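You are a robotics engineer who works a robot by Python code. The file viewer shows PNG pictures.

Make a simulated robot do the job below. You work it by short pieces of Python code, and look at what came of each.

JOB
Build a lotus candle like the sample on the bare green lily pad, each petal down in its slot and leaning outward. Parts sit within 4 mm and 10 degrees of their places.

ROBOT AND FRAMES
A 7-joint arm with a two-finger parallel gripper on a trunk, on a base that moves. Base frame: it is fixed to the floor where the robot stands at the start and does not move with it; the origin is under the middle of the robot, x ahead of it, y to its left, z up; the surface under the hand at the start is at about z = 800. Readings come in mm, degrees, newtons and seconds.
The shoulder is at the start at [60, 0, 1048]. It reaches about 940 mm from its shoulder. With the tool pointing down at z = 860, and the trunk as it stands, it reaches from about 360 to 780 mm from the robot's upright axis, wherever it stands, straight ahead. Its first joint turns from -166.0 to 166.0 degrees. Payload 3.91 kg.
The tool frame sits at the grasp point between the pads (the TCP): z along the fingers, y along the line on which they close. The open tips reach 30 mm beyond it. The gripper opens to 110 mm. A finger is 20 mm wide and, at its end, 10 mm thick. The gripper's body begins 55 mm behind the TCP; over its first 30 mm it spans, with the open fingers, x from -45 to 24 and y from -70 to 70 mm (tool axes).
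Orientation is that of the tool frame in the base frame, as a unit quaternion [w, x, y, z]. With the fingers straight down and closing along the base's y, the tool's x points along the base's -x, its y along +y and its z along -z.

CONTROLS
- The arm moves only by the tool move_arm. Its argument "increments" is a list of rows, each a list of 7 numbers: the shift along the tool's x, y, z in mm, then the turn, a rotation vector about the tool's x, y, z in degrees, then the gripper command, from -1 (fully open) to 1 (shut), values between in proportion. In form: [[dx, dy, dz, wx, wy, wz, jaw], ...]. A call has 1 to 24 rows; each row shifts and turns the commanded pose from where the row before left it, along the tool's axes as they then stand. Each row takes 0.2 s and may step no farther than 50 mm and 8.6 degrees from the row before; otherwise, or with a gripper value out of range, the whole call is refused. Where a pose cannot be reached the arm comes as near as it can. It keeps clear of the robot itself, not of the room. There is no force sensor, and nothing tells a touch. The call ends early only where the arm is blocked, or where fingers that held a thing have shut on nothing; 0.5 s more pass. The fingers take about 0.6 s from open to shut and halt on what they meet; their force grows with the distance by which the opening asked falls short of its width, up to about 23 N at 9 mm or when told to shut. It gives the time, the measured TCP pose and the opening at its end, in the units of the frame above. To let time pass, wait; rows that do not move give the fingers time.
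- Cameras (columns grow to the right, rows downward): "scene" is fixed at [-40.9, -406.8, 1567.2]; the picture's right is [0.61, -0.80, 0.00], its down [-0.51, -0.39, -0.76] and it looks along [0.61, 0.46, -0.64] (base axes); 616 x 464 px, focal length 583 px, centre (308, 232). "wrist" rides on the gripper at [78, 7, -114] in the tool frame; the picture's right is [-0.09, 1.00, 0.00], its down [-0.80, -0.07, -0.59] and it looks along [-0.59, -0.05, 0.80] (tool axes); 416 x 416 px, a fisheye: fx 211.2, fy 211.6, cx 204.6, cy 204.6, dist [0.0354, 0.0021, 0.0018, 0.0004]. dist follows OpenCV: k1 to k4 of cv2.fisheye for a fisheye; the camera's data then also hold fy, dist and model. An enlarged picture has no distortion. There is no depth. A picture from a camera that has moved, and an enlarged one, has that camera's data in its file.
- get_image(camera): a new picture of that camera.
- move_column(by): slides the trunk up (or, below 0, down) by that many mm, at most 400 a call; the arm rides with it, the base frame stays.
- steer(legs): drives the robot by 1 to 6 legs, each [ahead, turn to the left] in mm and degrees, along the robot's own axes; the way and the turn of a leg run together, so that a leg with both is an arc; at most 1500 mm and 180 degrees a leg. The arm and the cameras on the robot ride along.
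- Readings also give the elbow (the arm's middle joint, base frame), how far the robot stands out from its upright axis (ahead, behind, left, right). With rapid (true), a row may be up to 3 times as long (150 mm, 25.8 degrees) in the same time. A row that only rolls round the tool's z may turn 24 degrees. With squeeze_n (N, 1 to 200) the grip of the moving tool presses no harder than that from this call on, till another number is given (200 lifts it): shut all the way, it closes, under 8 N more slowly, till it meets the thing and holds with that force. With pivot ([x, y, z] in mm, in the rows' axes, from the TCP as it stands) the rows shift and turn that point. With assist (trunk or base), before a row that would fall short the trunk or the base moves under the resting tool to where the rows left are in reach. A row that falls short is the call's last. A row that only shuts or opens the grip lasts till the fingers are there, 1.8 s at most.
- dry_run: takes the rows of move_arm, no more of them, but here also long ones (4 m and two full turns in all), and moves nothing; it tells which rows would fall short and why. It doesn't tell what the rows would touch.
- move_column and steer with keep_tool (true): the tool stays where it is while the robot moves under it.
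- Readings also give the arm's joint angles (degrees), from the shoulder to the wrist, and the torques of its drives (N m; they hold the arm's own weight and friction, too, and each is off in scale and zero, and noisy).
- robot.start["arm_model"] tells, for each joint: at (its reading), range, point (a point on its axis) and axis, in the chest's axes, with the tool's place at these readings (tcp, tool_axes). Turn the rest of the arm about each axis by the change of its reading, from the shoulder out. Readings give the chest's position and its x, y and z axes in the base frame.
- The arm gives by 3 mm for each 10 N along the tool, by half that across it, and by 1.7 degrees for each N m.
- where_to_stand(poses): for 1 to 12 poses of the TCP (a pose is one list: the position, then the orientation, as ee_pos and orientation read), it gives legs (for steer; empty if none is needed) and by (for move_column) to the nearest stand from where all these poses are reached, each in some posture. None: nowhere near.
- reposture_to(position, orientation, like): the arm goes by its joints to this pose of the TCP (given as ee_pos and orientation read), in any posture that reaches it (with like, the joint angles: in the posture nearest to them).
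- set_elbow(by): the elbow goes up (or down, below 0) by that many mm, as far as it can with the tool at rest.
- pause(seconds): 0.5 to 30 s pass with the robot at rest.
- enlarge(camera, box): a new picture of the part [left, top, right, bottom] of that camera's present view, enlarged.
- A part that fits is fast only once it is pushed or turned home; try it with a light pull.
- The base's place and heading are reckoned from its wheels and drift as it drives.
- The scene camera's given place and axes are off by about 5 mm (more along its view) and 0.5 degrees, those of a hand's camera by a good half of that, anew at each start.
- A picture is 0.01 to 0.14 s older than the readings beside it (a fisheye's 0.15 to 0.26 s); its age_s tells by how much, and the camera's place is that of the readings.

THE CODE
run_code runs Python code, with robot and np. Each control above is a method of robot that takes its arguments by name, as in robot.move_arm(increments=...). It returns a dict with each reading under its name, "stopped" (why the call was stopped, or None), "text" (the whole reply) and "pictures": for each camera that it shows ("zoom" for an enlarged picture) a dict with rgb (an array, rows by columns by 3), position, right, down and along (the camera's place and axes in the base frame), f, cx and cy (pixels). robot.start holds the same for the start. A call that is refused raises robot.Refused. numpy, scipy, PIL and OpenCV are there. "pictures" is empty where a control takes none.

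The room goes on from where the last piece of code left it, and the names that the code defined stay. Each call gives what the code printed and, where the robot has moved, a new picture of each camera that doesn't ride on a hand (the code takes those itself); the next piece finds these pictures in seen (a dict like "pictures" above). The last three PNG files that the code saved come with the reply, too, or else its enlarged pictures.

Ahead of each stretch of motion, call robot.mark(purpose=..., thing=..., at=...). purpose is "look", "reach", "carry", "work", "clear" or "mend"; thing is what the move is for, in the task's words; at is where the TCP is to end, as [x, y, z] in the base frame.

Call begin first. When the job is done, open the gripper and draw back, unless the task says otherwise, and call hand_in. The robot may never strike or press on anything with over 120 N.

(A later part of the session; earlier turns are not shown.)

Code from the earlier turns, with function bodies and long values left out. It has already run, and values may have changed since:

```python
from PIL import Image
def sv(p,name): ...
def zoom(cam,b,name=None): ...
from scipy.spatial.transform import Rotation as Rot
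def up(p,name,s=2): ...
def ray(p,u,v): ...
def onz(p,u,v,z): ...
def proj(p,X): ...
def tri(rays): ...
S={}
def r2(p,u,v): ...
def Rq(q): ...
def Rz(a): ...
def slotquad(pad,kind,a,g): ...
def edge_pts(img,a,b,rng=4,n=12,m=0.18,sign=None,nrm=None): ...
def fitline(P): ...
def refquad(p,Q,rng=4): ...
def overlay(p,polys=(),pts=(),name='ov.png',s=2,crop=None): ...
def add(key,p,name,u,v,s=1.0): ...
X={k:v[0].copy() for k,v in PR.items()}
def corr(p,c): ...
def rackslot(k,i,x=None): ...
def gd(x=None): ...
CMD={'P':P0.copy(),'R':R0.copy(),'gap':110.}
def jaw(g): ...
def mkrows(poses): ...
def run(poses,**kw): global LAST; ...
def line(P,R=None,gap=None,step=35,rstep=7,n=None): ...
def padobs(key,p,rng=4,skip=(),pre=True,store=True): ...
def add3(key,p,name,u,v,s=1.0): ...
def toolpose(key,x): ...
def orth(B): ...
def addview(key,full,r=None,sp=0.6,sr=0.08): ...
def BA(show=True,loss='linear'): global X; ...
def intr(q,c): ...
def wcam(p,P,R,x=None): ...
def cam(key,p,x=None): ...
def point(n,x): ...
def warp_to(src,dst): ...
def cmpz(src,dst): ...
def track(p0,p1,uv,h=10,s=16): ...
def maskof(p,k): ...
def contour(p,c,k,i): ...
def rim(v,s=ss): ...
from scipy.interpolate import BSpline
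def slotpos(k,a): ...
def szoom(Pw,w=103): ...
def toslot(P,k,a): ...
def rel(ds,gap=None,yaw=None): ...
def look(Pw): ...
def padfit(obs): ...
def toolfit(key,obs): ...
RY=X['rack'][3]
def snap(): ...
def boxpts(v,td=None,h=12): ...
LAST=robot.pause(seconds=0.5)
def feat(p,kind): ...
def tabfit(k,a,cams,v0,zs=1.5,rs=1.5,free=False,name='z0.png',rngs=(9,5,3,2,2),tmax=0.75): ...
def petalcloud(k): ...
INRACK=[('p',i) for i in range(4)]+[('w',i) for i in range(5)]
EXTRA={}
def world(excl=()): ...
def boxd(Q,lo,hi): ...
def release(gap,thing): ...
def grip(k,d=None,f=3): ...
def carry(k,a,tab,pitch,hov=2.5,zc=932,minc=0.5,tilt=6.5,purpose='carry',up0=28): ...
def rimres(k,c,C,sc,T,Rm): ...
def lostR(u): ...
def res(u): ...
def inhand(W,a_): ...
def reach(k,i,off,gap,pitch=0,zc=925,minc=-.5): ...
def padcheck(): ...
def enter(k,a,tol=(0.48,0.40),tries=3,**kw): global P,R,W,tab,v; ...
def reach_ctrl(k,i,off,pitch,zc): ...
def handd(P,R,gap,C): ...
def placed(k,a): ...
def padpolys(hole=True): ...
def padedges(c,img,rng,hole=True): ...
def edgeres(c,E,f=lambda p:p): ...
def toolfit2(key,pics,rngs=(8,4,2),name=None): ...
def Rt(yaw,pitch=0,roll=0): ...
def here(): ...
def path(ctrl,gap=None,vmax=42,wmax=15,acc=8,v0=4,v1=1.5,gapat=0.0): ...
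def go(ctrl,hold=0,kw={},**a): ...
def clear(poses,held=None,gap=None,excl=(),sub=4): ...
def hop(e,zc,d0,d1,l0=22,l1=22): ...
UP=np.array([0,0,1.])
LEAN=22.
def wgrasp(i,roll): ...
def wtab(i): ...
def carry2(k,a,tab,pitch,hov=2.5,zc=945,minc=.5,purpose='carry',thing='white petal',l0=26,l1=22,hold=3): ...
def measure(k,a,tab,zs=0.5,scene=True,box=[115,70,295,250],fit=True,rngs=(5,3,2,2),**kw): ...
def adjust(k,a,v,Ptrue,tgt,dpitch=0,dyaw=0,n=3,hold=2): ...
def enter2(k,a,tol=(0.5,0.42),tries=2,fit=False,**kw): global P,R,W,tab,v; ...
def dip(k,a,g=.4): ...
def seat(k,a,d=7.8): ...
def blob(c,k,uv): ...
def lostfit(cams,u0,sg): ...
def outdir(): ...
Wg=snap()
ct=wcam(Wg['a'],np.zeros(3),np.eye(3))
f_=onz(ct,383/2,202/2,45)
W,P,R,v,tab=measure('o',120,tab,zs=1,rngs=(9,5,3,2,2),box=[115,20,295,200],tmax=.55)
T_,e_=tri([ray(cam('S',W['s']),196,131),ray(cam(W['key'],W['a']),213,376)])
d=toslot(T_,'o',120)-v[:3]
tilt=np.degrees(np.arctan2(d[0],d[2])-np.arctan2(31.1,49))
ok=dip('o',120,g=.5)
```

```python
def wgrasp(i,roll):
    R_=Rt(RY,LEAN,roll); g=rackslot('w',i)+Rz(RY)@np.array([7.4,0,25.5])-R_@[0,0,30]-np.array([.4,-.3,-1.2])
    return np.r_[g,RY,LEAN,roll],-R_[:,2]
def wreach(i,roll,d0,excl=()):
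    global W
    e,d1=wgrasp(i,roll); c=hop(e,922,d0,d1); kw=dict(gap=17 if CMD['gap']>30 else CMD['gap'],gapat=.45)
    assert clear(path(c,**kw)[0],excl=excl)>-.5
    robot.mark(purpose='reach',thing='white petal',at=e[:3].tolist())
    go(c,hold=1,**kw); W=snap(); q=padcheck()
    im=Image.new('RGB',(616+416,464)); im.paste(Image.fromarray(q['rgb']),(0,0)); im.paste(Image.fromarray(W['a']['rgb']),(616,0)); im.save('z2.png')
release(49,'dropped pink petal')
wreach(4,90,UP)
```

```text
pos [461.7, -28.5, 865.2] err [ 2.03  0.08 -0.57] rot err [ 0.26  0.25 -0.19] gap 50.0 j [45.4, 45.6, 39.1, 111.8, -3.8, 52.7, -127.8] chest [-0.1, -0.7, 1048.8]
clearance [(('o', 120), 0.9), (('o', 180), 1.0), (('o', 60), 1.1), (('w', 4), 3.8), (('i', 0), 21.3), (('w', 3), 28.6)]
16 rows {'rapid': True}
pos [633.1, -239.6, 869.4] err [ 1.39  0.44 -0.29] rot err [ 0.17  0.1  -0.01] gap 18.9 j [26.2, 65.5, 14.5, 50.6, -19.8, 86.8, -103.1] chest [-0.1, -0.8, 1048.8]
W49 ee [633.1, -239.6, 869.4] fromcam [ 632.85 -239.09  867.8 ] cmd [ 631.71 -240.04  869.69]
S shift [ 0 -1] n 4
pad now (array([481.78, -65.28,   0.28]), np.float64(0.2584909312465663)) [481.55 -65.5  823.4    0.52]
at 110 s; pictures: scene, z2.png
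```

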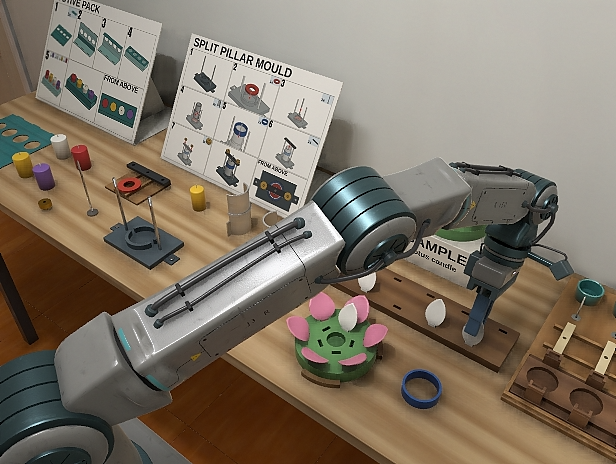

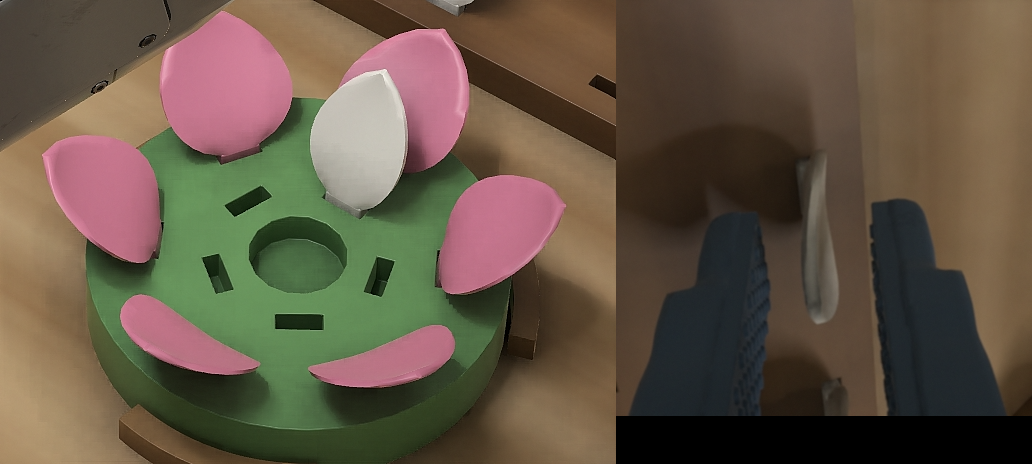

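```python
X['pad']=np.array([481.78,-65.28,823.4,0.3])
def wgrip(i,dy=0):
    global Wg
    Pn=CMD['P']+CMD['R']@[0,dy,0]
    run(([(Pn,CMD['R'],CMD['gap'])] if abs(dy)>.6 else [])+[(Pn if abs(dy)>.6 else CMD['P'],CMD['R'],0)],squeeze_n=6)
    Wg=snap(); INRACK.remove(('w',i)); assert 3.5<LAST['finger_gap']<5.5
    t=wtab(i); print('tab',t); t[1]=-6.0*np.sign(CMD['roll']); return t
tab=wgrip(4,0)
OFF=np.array([.4,0,-.4])
carry2('i',-72,tab,17.5,hov=2.8)
W,P,R,v,tab=measure('i',-72,tab,zs=1,rngs=(9,5,3,2,2),tmax=.6)
```

```text
pos [633.0, -239.9, 869.5] err [ 1.29  0.14 -0.19] rot err [0.19 0.43 0.07] gap 4.9 j [26.1, 65.6, 14.5, 50.4, -19.8, 87.0, -103.2] chest [-0.2, -0.7, 1048.8]
W50 ee [633.0, -239.9, 869.5] fromcam [ 631.96 -239.6   868.07] cmd [ 631.71 -240.04  869.69]
tab [ 0.48 -6.38 65.56]
clearance [(('i', 0), 8.1), (('o', 300), 14.3), (('o', 240), 21.6), (('o', 0), 38.2), (('w', 3), 40.0), (('o', 180), 55.2)]
17 rows {'rapid': True}
pos [495.6, -104.8, 890.9] err [ 0.9  -0.76 -0.03] rot err [0.3  0.21 0.35] gap 4.9 j [28.2, 34.2, 10.6, 109.2, 10.8, 48.6, -45.4] chest [-0.1, -0.7, 1048.8]
W51 ee [495.6, -104.8, 890.9] fromcam [ 494.34 -104.44  890.34] cmd [ 494.7  -104.04  890.93]
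W51 [73, 147] rms 0.21 v [-0.13 -0.47 -0.05 -0.03 -0.   -0.  ] tool [ 494.84 -105.09  890.57] -cmd [ 0.14 -1.05 -0.36] [0.31 0.12 0.35]
predicted [ 0.54 -0.67  2.93]
tab in slot frame [ 0.6  -0.92  2.95 -0.71 -2.47  0.09  4.6  13.9 ] rms px 0.18 [26, 28]
tab in tool [ 0.73 -6.04 65.52]
at 115 s; pictures: scene, z0.png, z1.png
```

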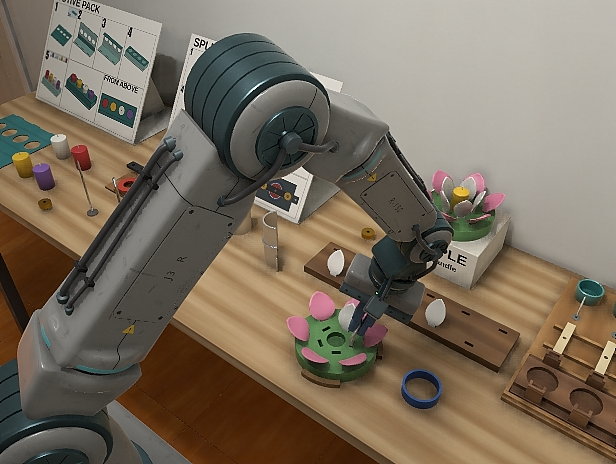

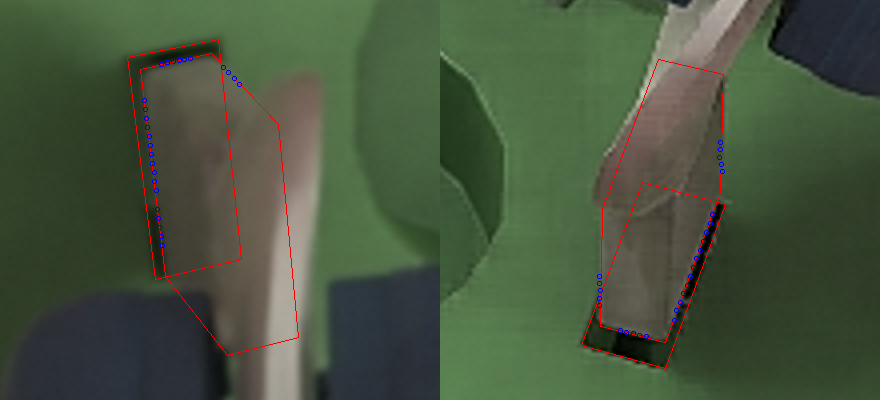

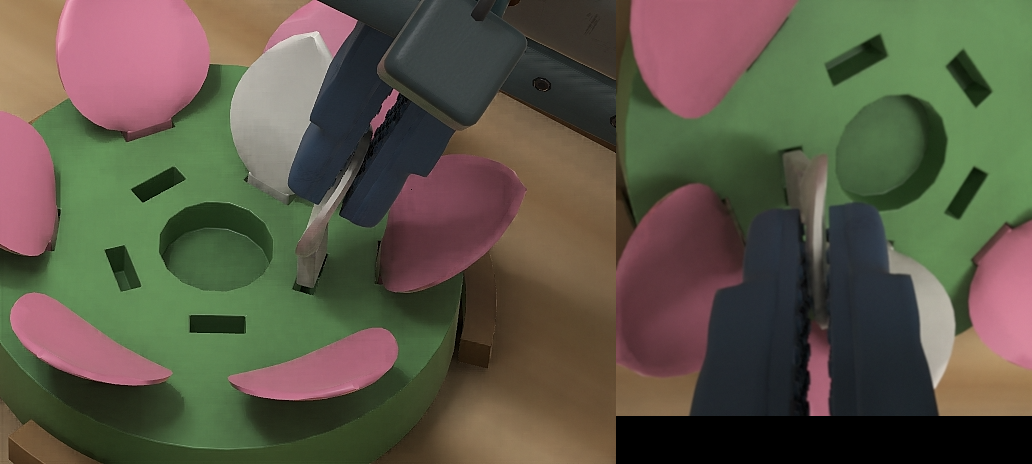

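```python
def dip(k,a,g=.4):
    d=-v[:2]*g; z=v[2]
    run(rel([[*d,-min(1.2,z+.3)],[*d,-z-2.4],[*d,-z-2.6]]))
    W2_=snap(); W2_['pad']=zoom('wrist',[115,70,295,250]); P2,R2=toolfit2(W2_['key'],[W2_['pad'],W2_['a']]); q=toslot(P2+R2@tab,k,a); print('tab now',q)
    look(slotpos(k,a)+[0,0,15])
    A=W['a']['rgb'][300:345,199:212].astype(float).mean((1,2)); B=W2_['a']['rgb'][300:345,199:212].astype(float).mean((1,2))
    sh=max(range(-7,8),key=lambda s:np.corrcoef(np.diff(A[8:-8]),np.diff(B[8+s:len(B)-8+s]))[0,1]); print('blade tip shift px',sh); return q[2]<-1.0 and abs(sh)<=1
ok=enter2('i',-72,tmax=.6); print(ok)
if ok: seat('i',-72,7.5)
```

```text
pos [496.1, -105.4, 890.4] err [ 0.93 -1.92  1.52] rot err [0.3  0.21 0.35] gap 4.9 j [28.1, 34.5, 10.6, 109.1, 10.8, 48.3, -45.4] chest [-0.2, -0.7, 1048.8]
W52 ee [496.1, -105.4, 890.4] fromcam [ 497.72 -103.56  888.28] cmd [ 495.17 -103.48  888.88]
W52 [72, 151] rms 0.23 v [-1.08  0.1  -1.08 -0.05  0.01  0.04] tool [ 495.84 -104.38  888.26] -cmd [ 0.66 -0.9  -0.62] [0.32 0.12 0.33]
predicted [0.23 0.24 0.64]
tab in slot frame [ 0.21  0.29  0.58 -0.62 -2.38 -0.23  4.6  13.9 ] rms px 0.22 [27, 28]
pos [495.4, -104.6, 884.4] err [ 0.35 -1.18 -1.24] rot err [0.29 0.32 0.37] gap 4.9 j [28.1, 34.9, 10.5, 109.1, 10.8, 47.9, -45.5] chest [-0.1, -0.7, 1048.8]
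W53 ee [495.4, -104.6, 884.4] fromcam [ 495.8  -104.06  884.39] cmd [ 495.05 -103.42  885.64]
W53 [73, 150] rms 0.25 v [ 0.29 -0.04  1.31 -0.03 -0.03  0.05] tool [ 495.89 -104.37  885.7 ] -cmd [ 0.84 -0.95  0.06] [0.31 0.22 0.39]
tab now [ 0.21  0.17 -1.91]
blade tip shift px 0
True
pos [495.4, -105.6, 876.9] err [ 0.35 -2.18 -1.24] rot err [0.3  0.21 0.35] gap 4.9 j [28.1, 35.9, 10.5, 109.2, 10.8, 46.9, -45.6] chest [-0.2, -0.7, 1048.8]
at 117 s; pictures: scene, z1.png, z0.png
```

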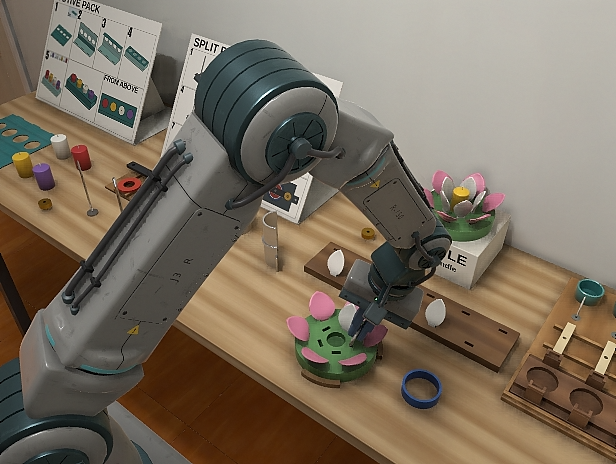

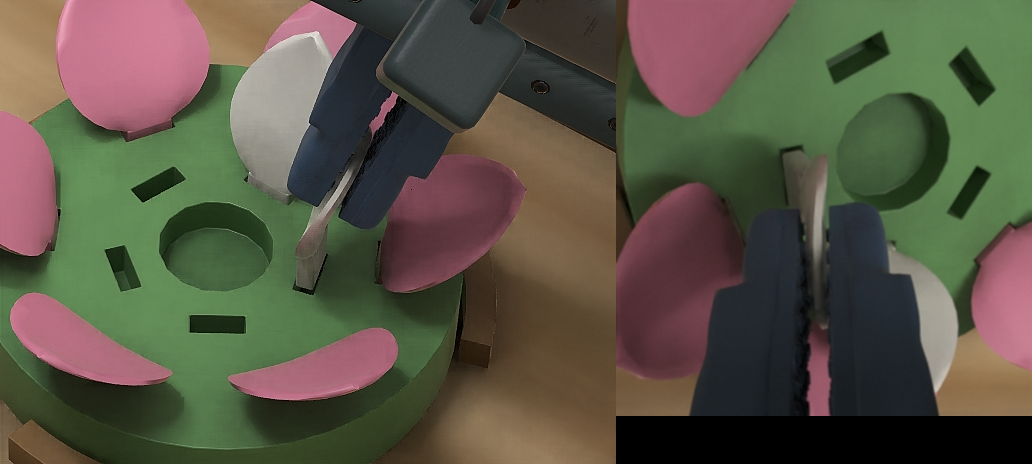

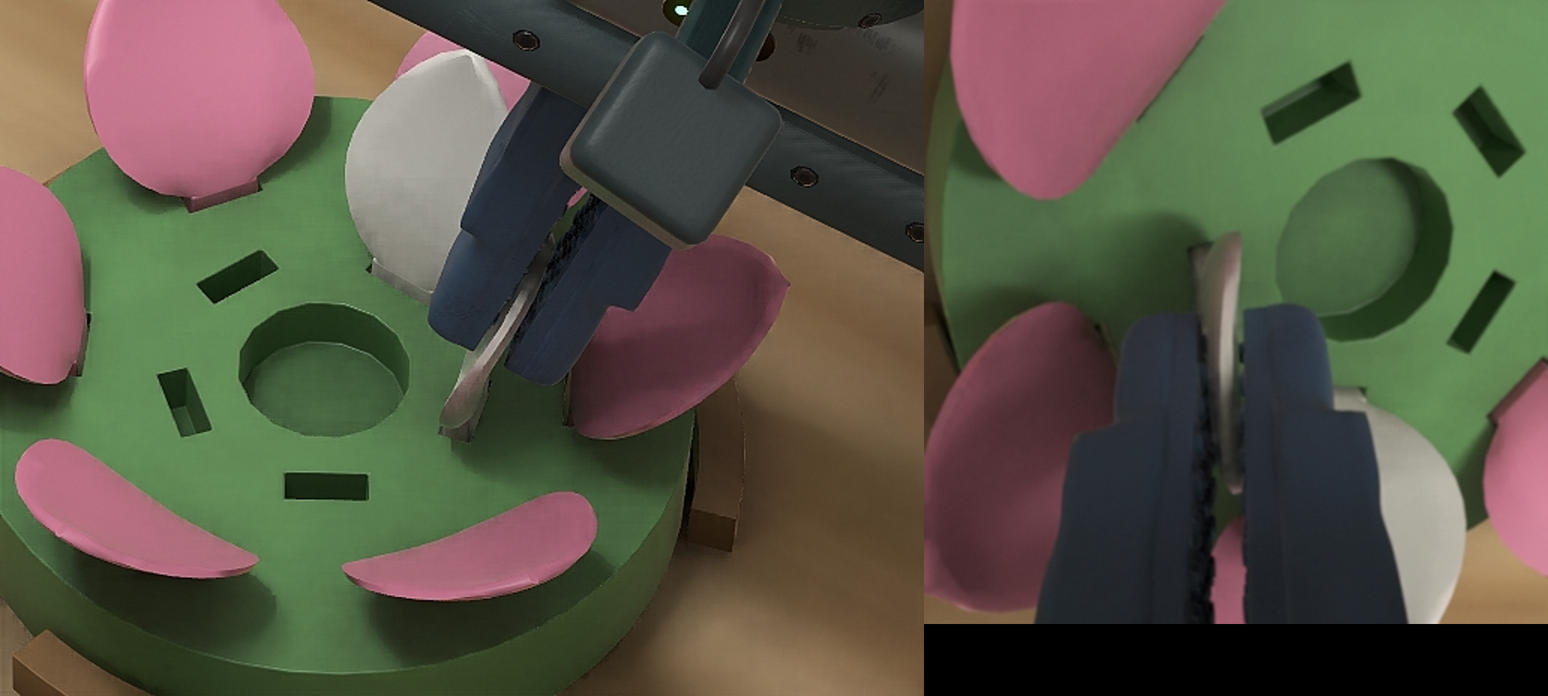

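```python
release(19,'white petal')
wreach(3,90,outdir(),excl=[('i',288)])
```

```text
pos [495.4, -105.6, 876.8] err [ 0.35 -2.18 -1.34] rot err [0.3  0.21 0.35] gap 19.4 j [28.1, 35.9, 10.5, 109.2, 10.8, 46.9, -45.6] chest [-0.1, -0.7, 1048.8]
clearance [(('w', 3), 5.0), (('o', 300), 7.2), (('i', 0), 14.6), (('o', 240), 16.2), (('o', 0), 32.8), (('sample', 180), 35.0)]
14 rows {'rapid': True}
pos [630.9, -173.6, 868.6] err [-0.25 -1.55 -1.09] rot err [ 0.14  0.1  -0.17] gap 19.4 j [22.6, 61.7, 16.3, 59.1, -18.7, 83.1, -96.4] chest [-0.0, -0.8, 1048.8]
W54 ee [630.9, -173.6, 868.6] fromcam [ 632.54 -174.27  868.1 ] cmd [ 631.15 -172.05  869.69]
S shift [0 0] n 3
pad now (array([481.8 , -65.28,   0.29]), np.float64(0.2673632092183351)) [481.78 -65.28 823.4    0.3 ]
at 121 s; pictures: scene, z2.png
```

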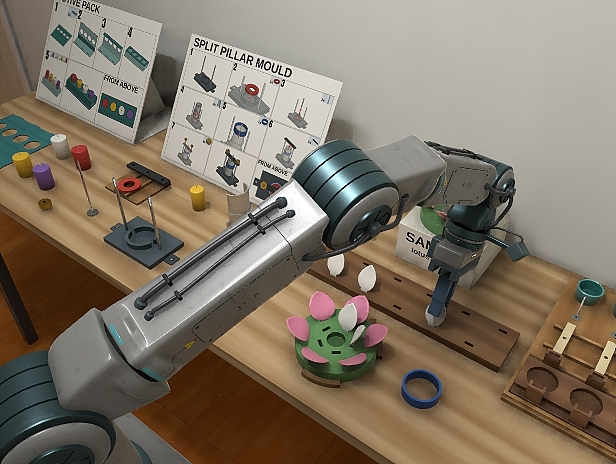

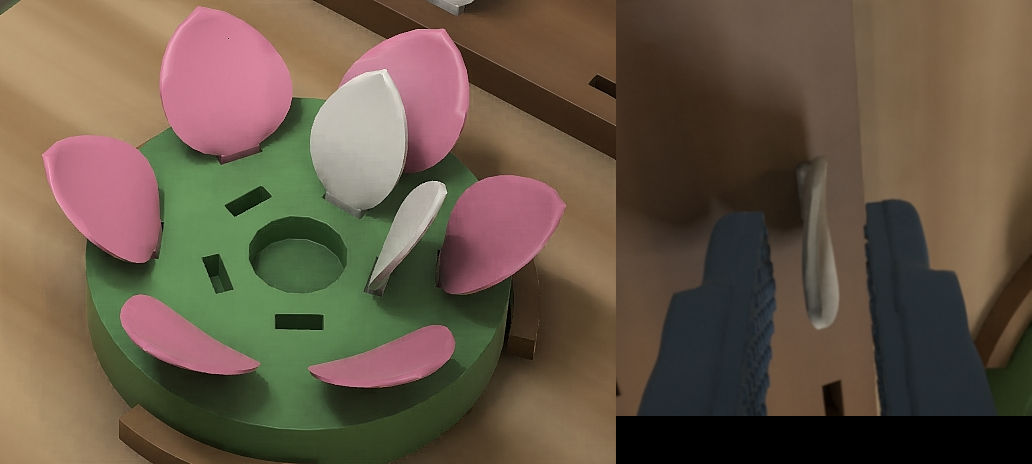

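```python
tab=wgrip(3,0)
OFF=np.array([.4,-.4,-.4])
carry2('i',-144,tab,18,hov=2.6)
W,P,R,v,tab=measure('i',-144,tab,zs=.7,rngs=(7,5,3,2,2),tmax=.6)
```

```text
pos [632.6, -173.1, 869.4] err [ 1.45 -1.05 -0.29] rot err [ 0.33  0.26 -0.04] gap 4.4 j [22.6, 61.8, 16.2, 59.1, -18.7, 83.4, -96.4] chest [-0.2, -0.7, 1048.8]
W55 ee [632.6, -173.1, 869.4] fromcam [ 631.1  -172.1   868.73] cmd [ 631.15 -172.05  869.69]
tab [ 0.28 -6.39 65.68]
clearance [(('i', 288), 8.0), (('o', 240), 14.9), (('o', 180), 17.5), (('o', 300), 26.8), (('sample', 180), 35.6), (('sample', 240), 40.5)]
21 rows {'rapid': True}
pos [449.0, -91.5, 890.1] err [ 0.97 -1.78 -0.62] rot err [0.2  0.07 0.29] gap 4.4 j [26.8, 22.3, 6.5, 132.5, 40.4, 20.1, -5.1] chest [-0.2, -0.7, 1048.8]
W56 ee [449.0, -91.5, 890.1] fromcam [449.3  -90.85 889.85] cmd [448.03 -89.72 890.72]
W56 [63, 136] rms 0.19 v [-0.46  0.65  0.4   0.02 -0.   -0.03] tool [448.69 -90.52 890.37] -cmd [ 0.66 -0.8  -0.35] [0.19 0.02 0.27]
predicted [-0.08  0.21  2.68]
tab in slot frame [ 0.02  0.27  2.55 -1.56  0.44  0.4   4.6  13.9 ] rms px 0.21 [25, 20]
tab in tool [ 0.22 -6.13 65.77]
at 127 s; pictures: scene, z0.png, z1.png
```

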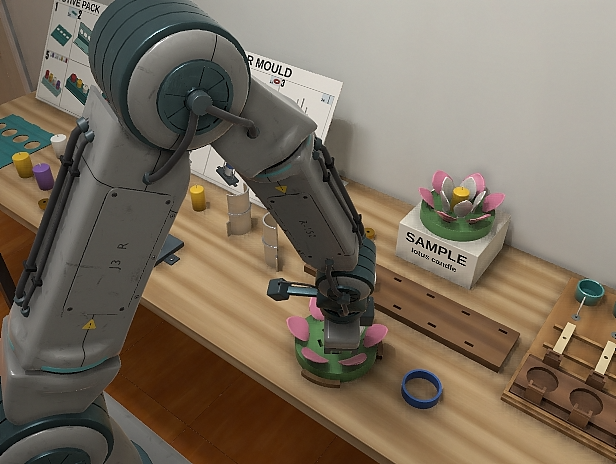

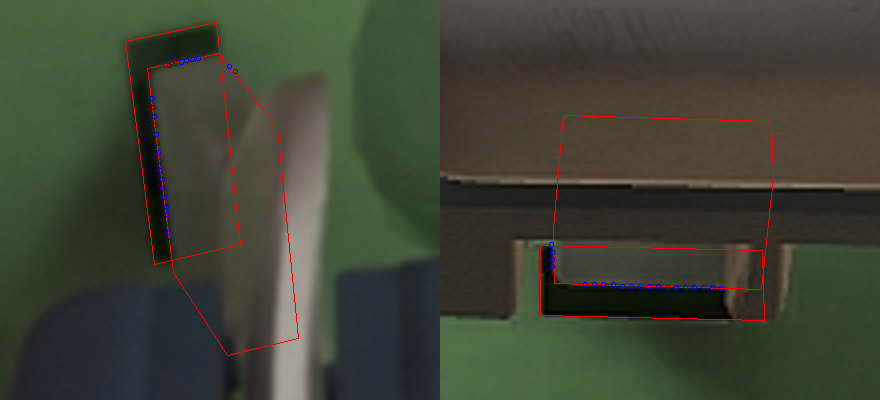

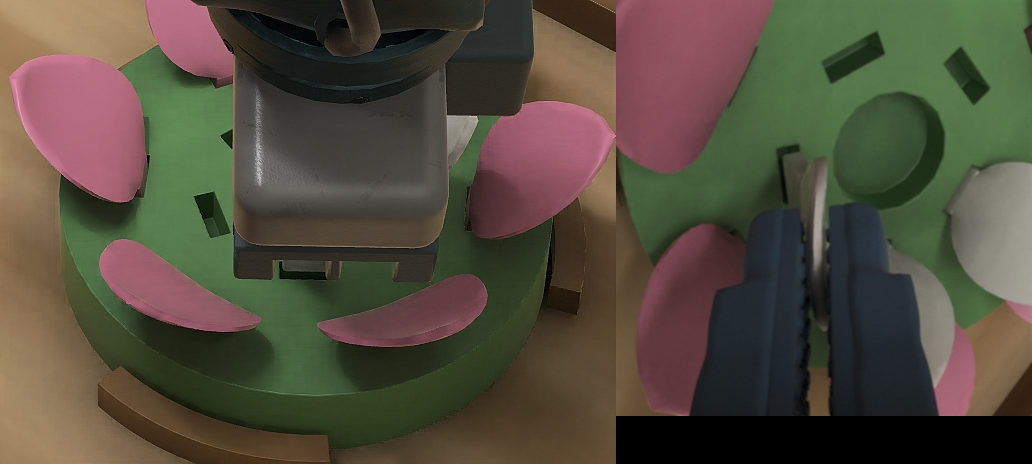

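```python
ok=enter2('i',-144,tmax=.6); print(ok)
if ok: seat('i',-144,7.5)
```

```text
pos [448.6, -91.6, 886.7] err [ 0.66 -2.03 -2.37] rot err [0.2  0.07 0.29] gap 4.4 j [26.9, 22.6, 6.7, 132.5, 40.6, 19.8, -5.4] chest [-0.1, -0.7, 1048.8]
W57 ee [448.6, -91.6, 886.7] fromcam [449.81 -89.93 887.71] cmd [447.94 -89.57 889.07]
W57 [66, 135] rms 0.21 v [-0.4   0.19  1.71 -0.   -0.01  0.  ] tool [448.81 -90.57 888.92] -cmd [ 0.87 -1.   -0.15] [0.22 0.01 0.32]
predicted [-0.08  0.35  1.1 ]
tab in slot frame [-0.13  0.47  0.85 -1.35  0.72  0.77  4.6  13.9 ] rms px 0.23 [23, 20]
pos [448.5, -91.0, 885.4] err [ 0.67 -1.52  0.03] rot err [0.2  0.07 0.29] gap 4.4 j [27.4, 23.2, 7.2, 132.6, 41.2, 19.2, -6.1] chest [-0.0, -0.7, 1048.8]
W58 ee [448.5, -91.0, 885.4] fromcam [448.88 -90.8  884.22] cmd [447.83 -89.48 885.37]
W58 [63, 125] rms 0.22 v [ 0.15  0.37  1.97 -0.03 -0.04  0.05] tool [448.84 -90.53 886.78] -cmd [ 1.01 -1.05  1.41] [ 0.18 -0.01  0.34]
tab now [-0.12  0.39 -1.03]
blade tip shift px 0
True
pos [447.4, -89.9, 878.8] err [-0.43 -0.42  0.93] rot err [0.3  0.02 0.3 ] gap 4.4 j [28.5, 24.2, 8.4, 132.9, 42.4, 17.8, -7.7] chest [-0.1, -0.7, 1048.8]
at 130 s; pictures: scene, z1.png, z0.png
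```

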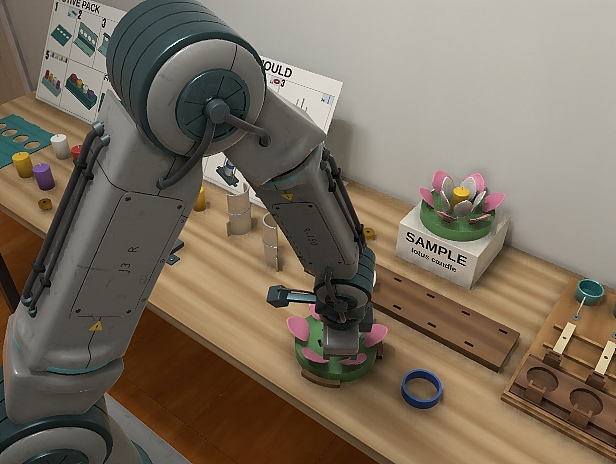

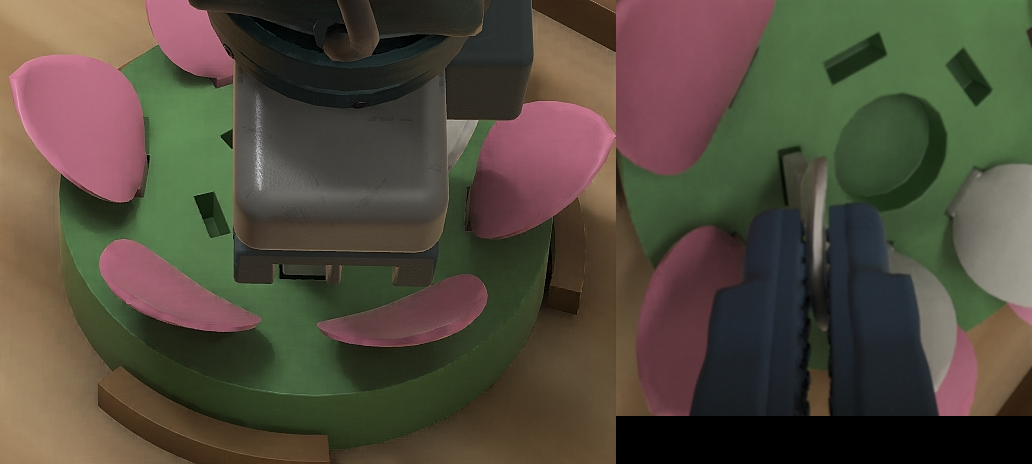

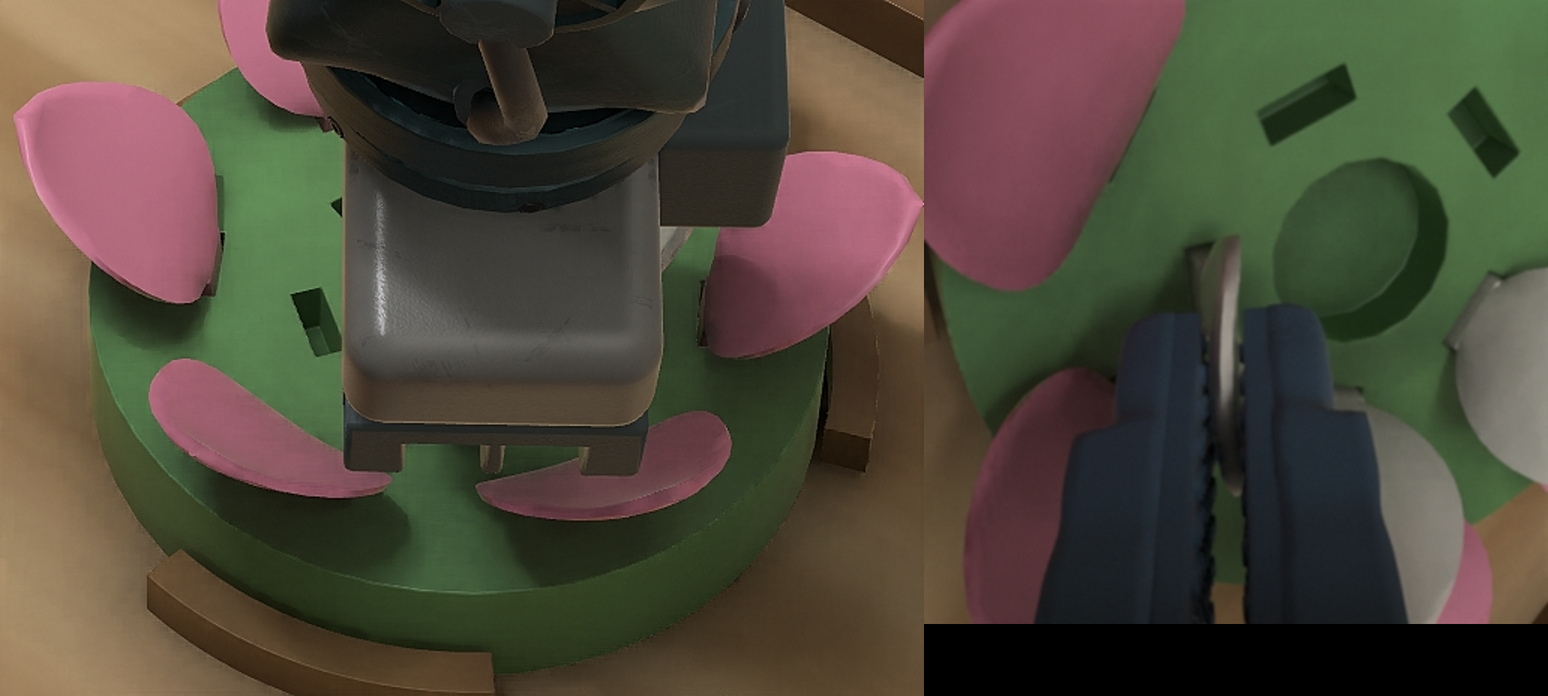

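```python
def e2t(c): return np.array([*c[:3],c[4]*np.cos(np.radians(c[3])),c[4]*np.sin(np.radians(c[3])),c[3]+c[5]])
def t2e(c): y=np.degrees(np.arctan2(c[4],c[3])); return np.array([*c[:3],y,np.hypot(c[3],c[4]),c[5]-y])
def path(ctrl,gap=None,vmax=42,wmax=15,acc=8,v0=4,v1=1.5,gapat=0.0):
    C=np.array([e2t(here())]+[e2t(c) for c in ctrl],float)
    k=min(2,len(C)-1); kn=np.r_[[0]*k,np.linspace(0,1,len(C)-k+1),[1]*k]
    D=BSpline(kn,C,k)(np.linspace(0,1,2000)); d=np.diff(D,axis=0)
    Rs=Rot.from_euler('ZYZ',np.array([t2e(q)[3:] for q in D]),degrees=True); dw=np.degrees((Rs[:-1].inv()*Rs[1:]).magnitude())
    ds=np.maximum(np.linalg.norm(d[:,:3],axis=1),dw*vmax/wmax)+1e-9
    s=np.r_[0,np.cumsum(ds)]; sm=(s[1:]+s[:-1])/2
    v=np.minimum(vmax,np.minimum(np.sqrt(v0**2+2*acc*sm),np.minimum(np.sqrt(v1**2+2*acc*(s[-1]-sm)),v1+0.9*(s[-1]-sm))))
    t=np.r_[0,np.cumsum(ds/v)]; n=int(np.ceil(t[-1]))
    Q=np.stack([np.interp(np.arange(1,n+1)/n*t[-1],t,D[:,j]) for j in range(6)],1)
    g0=CMD['gap']; gap=g0 if gap is None else gap
    return [(q[:3],Rt(*t2e(q)[3:]),gap if (i+1)/n>gapat else g0) for i,q in enumerate(Q)],np.array(ctrl[-1],float)
def hop(e,zc,d0,d1,l0=22,l1=22):
    h=here(); e=np.array(e,float); d0=np.r_[d0,0,0,0]; d1=np.r_[d1,0,0,0]
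    A=h+d0*(zc-h[2])/d0[2]; B=e+d1*(zc-e[2])/d1[2]; M=t2e((e2t(A)+e2t(B))/2); M[2]+=3
    return [h+d0*l0,A,M,B,e+d1*l1,e]
release(19,'white petal')
wreach(1,-90,outdir(),excl=[('i',216)])
```

```text
pos [447.2, -90.4, 878.6] err [-0.63 -0.92  0.73] rot err [0.11 0.15 0.08] gap 19.3 j [27.9, 24.2, 7.8, 132.8, 41.9, 18.0, -7.0] chest [-0.3, -0.9, 1048.8]
clearance [(('w', 1), 5.0), (('o', 180), 7.0), (('o', 240), 7.0), (('i', 288), 15.5), (('i', 0), 21.8), (('o', 0), 31.2)]
14 rows {'rapid': True}
pos [629.3, -36.2, 868.2] err [-0.72 -0.13 -1.49] rot err [0.22 0.27 0.23] gap 19.3 j [-6.7, 58.0, -18.7, 68.0, 13.4, 78.6, 77.3] chest [-0.1, -0.6, 1048.8]
W59 ee [629.3, -36.2, 868.2] fromcam [629.81 -35.4  867.69] cmd [630.02 -36.07 869.69]
S shift [0 0] n 2
pad now (array([481.82, -65.3 ,   0.34]), np.float64(0.1708440074082204)) [481.78 -65.28 823.4    0.3 ]
at 133 s; pictures: scene, z2.png
```

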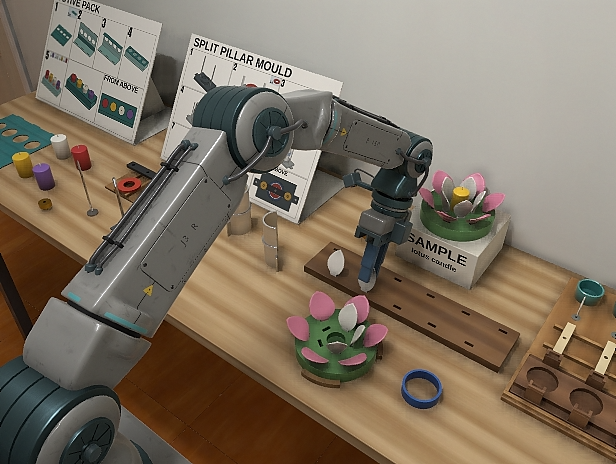

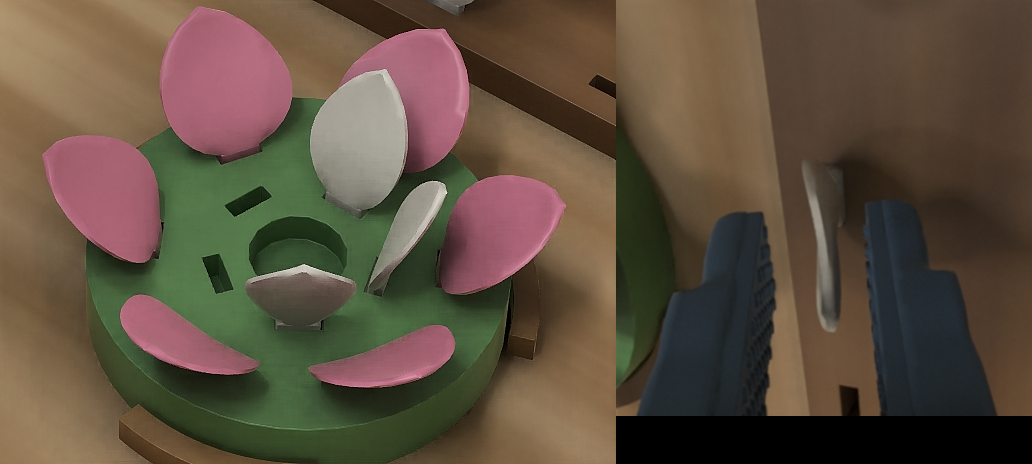

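```python
dy=(onz(ct,215,326,5)[1]+onz(ct,193,165,30)[1]+1)/2; print(dy)
tab=wgrip(1,dy*.7)
carry2('i',72,tab,18,hov=2.6)
W,P,R,v,tab=measure('i',72,tab,zs=.7,rngs=(7,5,3,2,2),tmax=.6)
```

```text
1.5895840248960735
pos [629.7, -38.1, 868.3] err [-1.35 -2.04 -0.97] rot err [-0.04  0.68  0.19] gap 4.4 j [-6.6, 58.4, -18.7, 67.2, 13.3, 79.2, 77.5] chest [-0.3, -0.7, 1048.8]
W60 ee [629.7, -38.1, 868.3] fromcam [630.11 -36.88 868.49] cmd [631.05 -36.06 869.27]
tab [ 0.68  6.46 65.18]
clearance [(('i', 0), 8.0), (('o', 60), 14.3), (('o', 120), 21.6), (('sample', 180), 32.9), (('o', 0), 37.7), (('sample', 120), 40.1)]
17 rows {'rapid': True}
pos [495.4, -26.1, 890.7] err [ 0.78 -0.48  0.45] rot err [ 0.08  0.08 -0.13] gap 4.4 j [-14.5, 31.7, -12.7, 114.9, -15.3, 41.8, 33.1] chest [-0.1, -0.6, 1048.8]
W61 ee [495.4, -26.1, 890.7] fromcam [495.93 -25.14 889.51] cmd [494.62 -25.62 890.25]
W61 [43, 93] rms 0.21 v [-0.95 -0.    0.24 -0.02  0.03  0.01] tool [494.72 -25.62 890.35] -cmd [ 0.1  -0.    0.11] [0.06 0.07 0.03]
predicted [0.33 0.49 3.1 ]
tab in slot frame [ 0.48 -0.03  3.1   0.23  0.14  0.56  4.6  13.9 ] rms px 0.20 [28, 29]
tab in tool [ 0.16  6.14 65.13]
at 138 s; pictures: scene, z0.png, z1.png
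```

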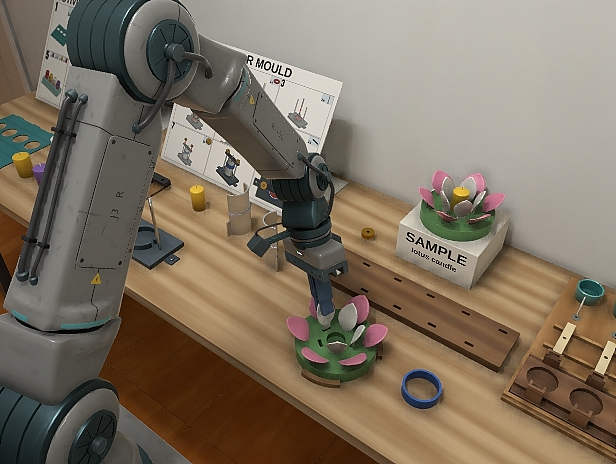

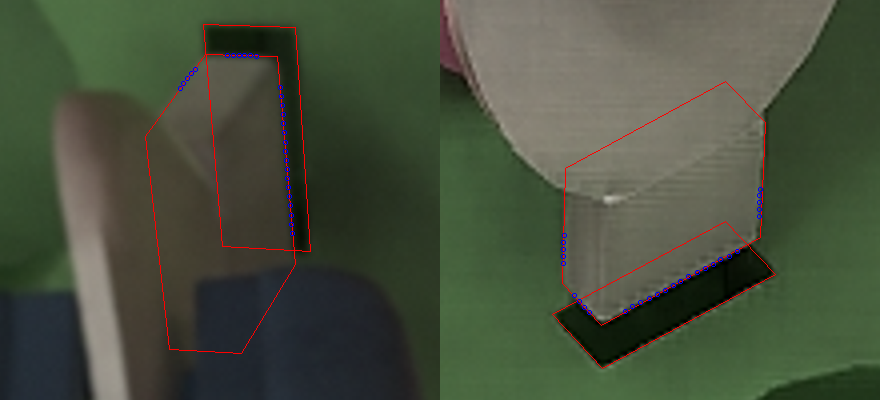

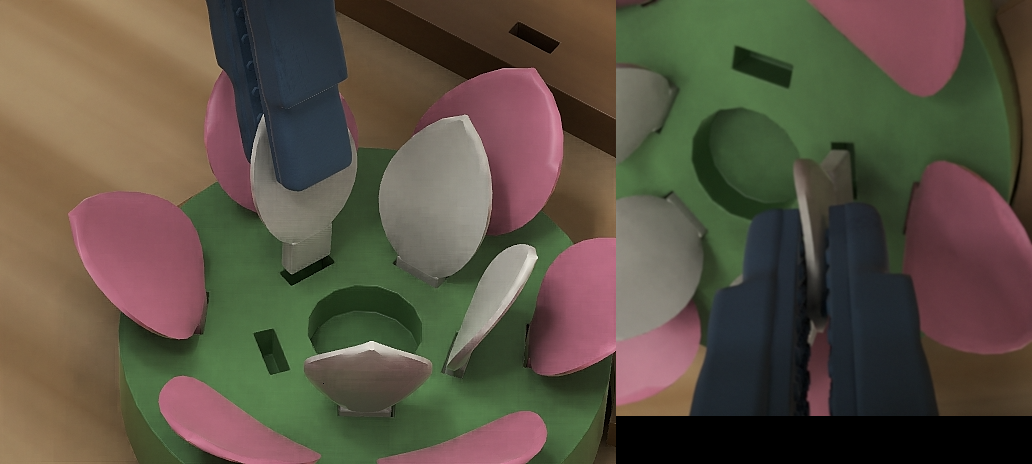

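```python
ok=enter2('i',72,tmax=.6,fit=True); print(ok)
if ok: seat('i',72,7.5)
```

```text
pos [495.0, -26.8, 887.5] err [ 0.49 -0.89 -0.55] rot err [ 0.08  0.08 -0.13] gap 4.4 j [-14.6, 32.0, -12.7, 114.9, -15.3, 41.5, 33.2] chest [-0.1, -0.6, 1048.8]
W62 ee [495.0, -26.8, 887.5] fromcam [495.57 -25.42 887.37] cmd [494.51 -25.91 888.05]
W62 [39, 84] rms 0.19 v [-0.32  0.71  0.42 -0.03  0.    0.02] tool [494.97 -25.4  887.86] -cmd [ 0.46  0.51 -0.19] [ 0.04  0.09 -0.01]
predicted [ 0.74 -0.16  0.61]
tab in slot frame [ 0.76 -0.14  0.57  0.99  0.64  1.32  4.6  13.9 ] rms px 0.21 [13, 28]
tab in tool [ 0.18  6.18 65.16]
pos [495.0, -26.8, 887.2] err [ 0.73 -0.44 -0.68] rot err [ 0.08  0.08 -0.13] gap 4.4 j [-14.4, 32.0, -12.7, 114.9, -15.3, 41.4, 33.1] chest [-0.1, -0.5, 1048.8]
W63 ee [495.0, -26.8, 887.2] fromcam [494.82 -26.96 887.62] cmd [494.27 -26.36 887.88]
W63 [42, 93] rms 0.18 v [ 0.03  0.32  0.23 -0.02  0.02  0.04] tool [494.94 -26.56 887.64] -cmd [ 0.67 -0.2  -0.24] [0.03 0.1  0.02]
predicted [-0.37 -0.48  0.36]
tab in slot frame [-0.39 -0.59  0.27  0.1  -0.46  0.71  4.6  13.9 ] rms px 0.22 [27, 29]
tab in tool [ 0.08  6.19 65.26]
not centred
False
at 140 s; pictures: scene, z0.png, z1.png
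```

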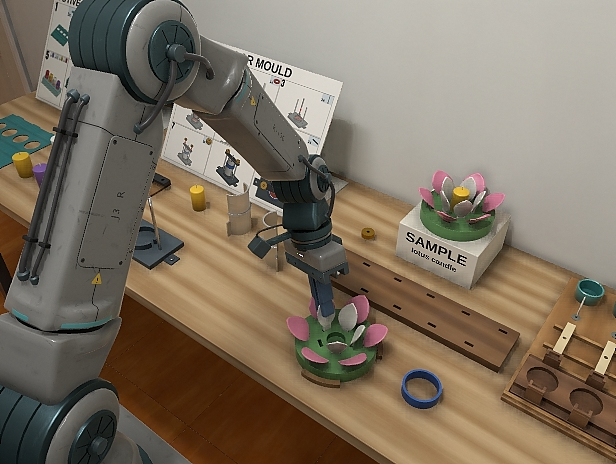

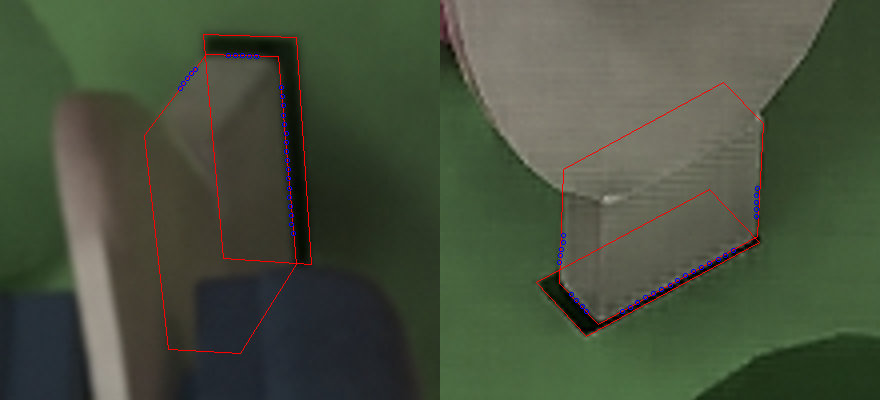

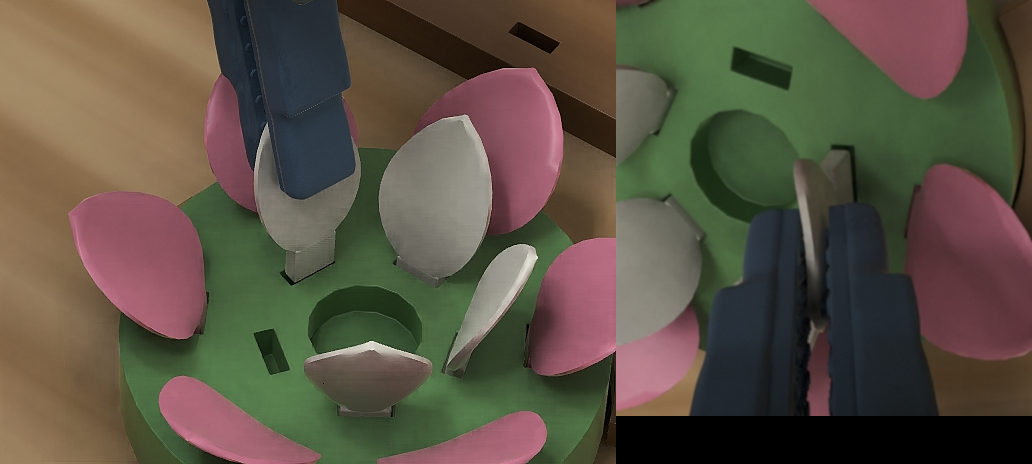

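```python
def dip2(k,a,d):
    z=v[2]
    run(rel([[*d,-.1],[*d,-z-.6],[*d,-z-2.4],[*d,-z-2.6]]))
    W2_=snap(); W2_['pad']=zoom('wrist',[115,70,295,250]); P2,R2=toolfit2(W2_['key'],[W2_['pad'],W2_['a']]); q=toslot(P2+R2@tab,k,a); print('tab now',q)
    look(slotpos(k,a)+[0,0,15])
    A=W['a']['rgb'][300:345,199:212].astype(float).mean((1,2)); B=W2_['a']['rgb'][300:345,199:212].astype(float).mean((1,2))
    sh=max(range(-7,8),key=lambda s:np.corrcoef(np.diff(A[8:-8]),np.diff(B[8+s:len(B)-8+s]))[0,1]); print('blade tip shift px',sh); return q[2]<-1.0 and abs(sh)<=1
ok=dip2('i',72,[.1,.45]); print(ok)
if ok: seat('i',72,7.5)
```

```text
pos [495.1, -27.0, 883.8] err [ 1.23 -0.87 -1.21] rot err [ 0.1   0.21 -0.04] gap 4.4 j [-14.5, 32.3, -12.7, 115.1, -15.4, 40.9, 33.3] chest [-0.1, -0.6, 1048.8]
W64 ee [495.1, -27.0, 883.8] fromcam [494.57 -24.97 882.74] cmd [493.87 -26.13 885.01]
W64 [37, 77] rms 0.23 v [-0.62 -0.24  1.39 -0.03 -0.02 -0.05] tool [494.22 -26.22 884.66] -cmd [ 0.34 -0.1  -0.35] [0.01 0.13 0.01]
tab now [-0.31  0.24 -2.71]
blade tip shift px 0
True
pos [496.1, -26.8, 876.2] err [ 2.23 -0.67 -1.31] rot err [ 0.08  0.08 -0.13] gap 4.4 j [-14.4, 33.3, -12.7, 115.0, -15.4, 40.0, 33.4] chest [-0.1, -0.6, 1048.8]
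at 142 s; pictures: scene, z0.png
```

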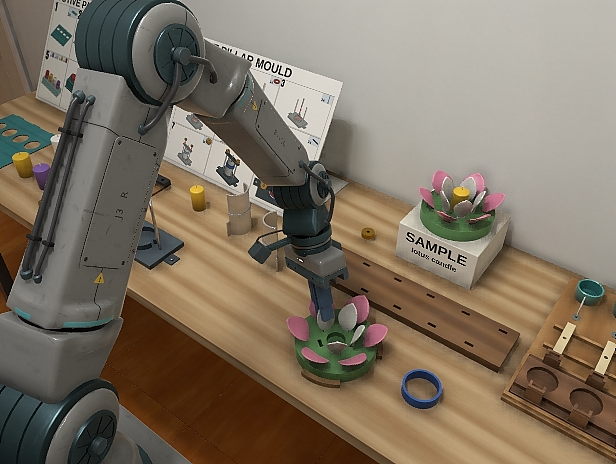

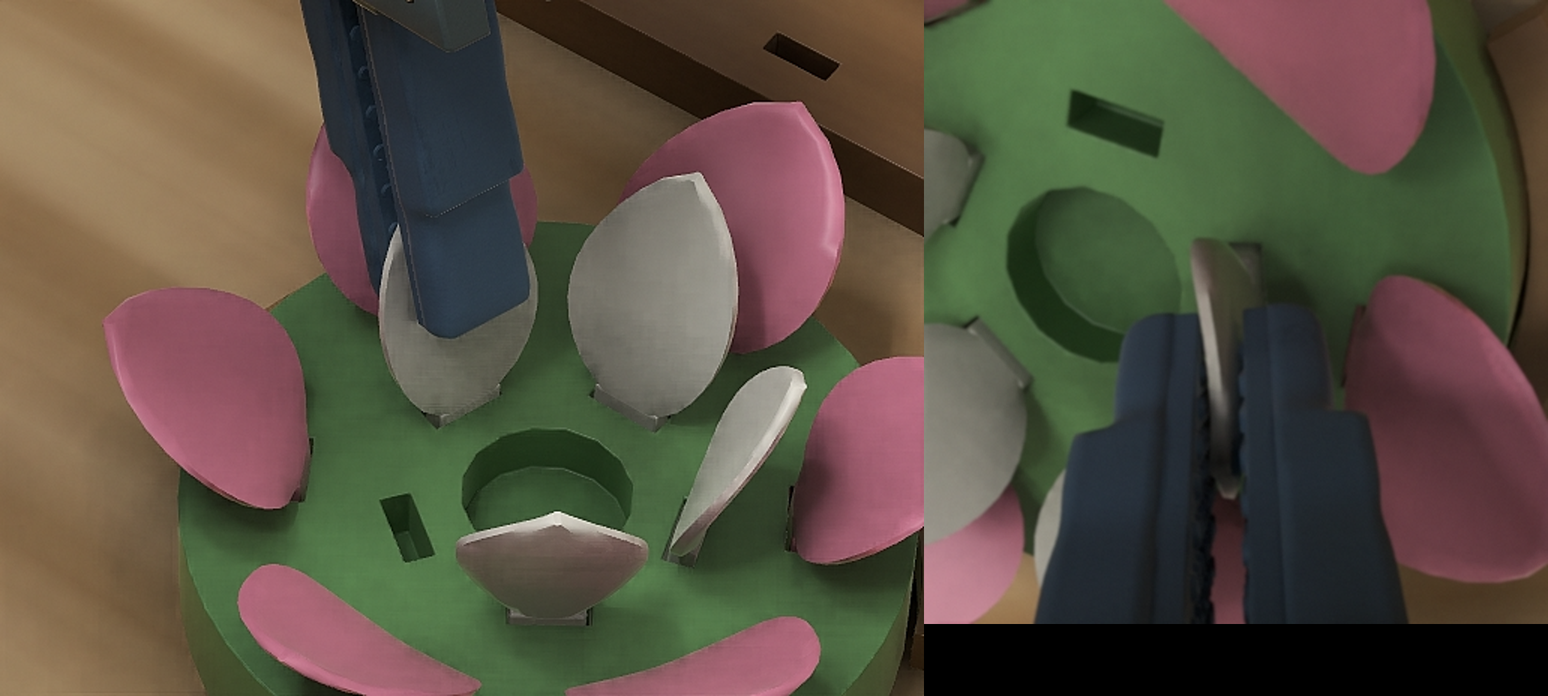

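```python
c=cam('S',S['full']); print('mould',onz(c,273,266,799),onz(c,239,229,799),'card',onz(c,298,223,799),onz(c,162,159,799),onz(c,348,181,799), 'candle',onz(c,199.5,206.5,799))
release(19,'white petal')
wreach(0,-90,outdir(),excl=[('i',72)])
```

```text
mould [572.48 147.57 799.  ] [615.27 276.12 799.  ] card [705.99 191.4  799.  ] [698.29 606.56 799.  ] [898.26 195.86 799.  ] candle [619.53 396.81 799.  ]
pos [496.2, -26.7, 876.0] err [ 2.33 -0.57 -1.51] rot err [ 0.08  0.08 -0.13] gap 19.3 j [-14.5, 33.4, -12.7, 115.0, -15.4, 40.0, 33.5] chest [-0.1, -0.6, 1048.8]
clearance [(('w', 0), 5.0), (('o', 60), 6.8), (('o', 120), 15.1), (('i', 0), 15.2), (('o', 0), 33.4), (('i', 288), 36.7)]
14 rows {'rapid': True}
pos [628.8, 29.9, 868.0] err [-0.66 -2.02 -1.69] rot err [ 0.17  0.1  -0.01] gap 19.3 j [-12.2, 57.8, -17.9, 68.0, 15.2, 78.8, 82.9] chest [-0.1, -0.6, 1048.8]
W65 ee [628.8, 29.9, 868.0] fromcam [630.08  32.03 868.58] cmd [629.46  31.92 869.69]
S shift [0 0] n 1
at 146 s; pictures: scene, z2.png
```

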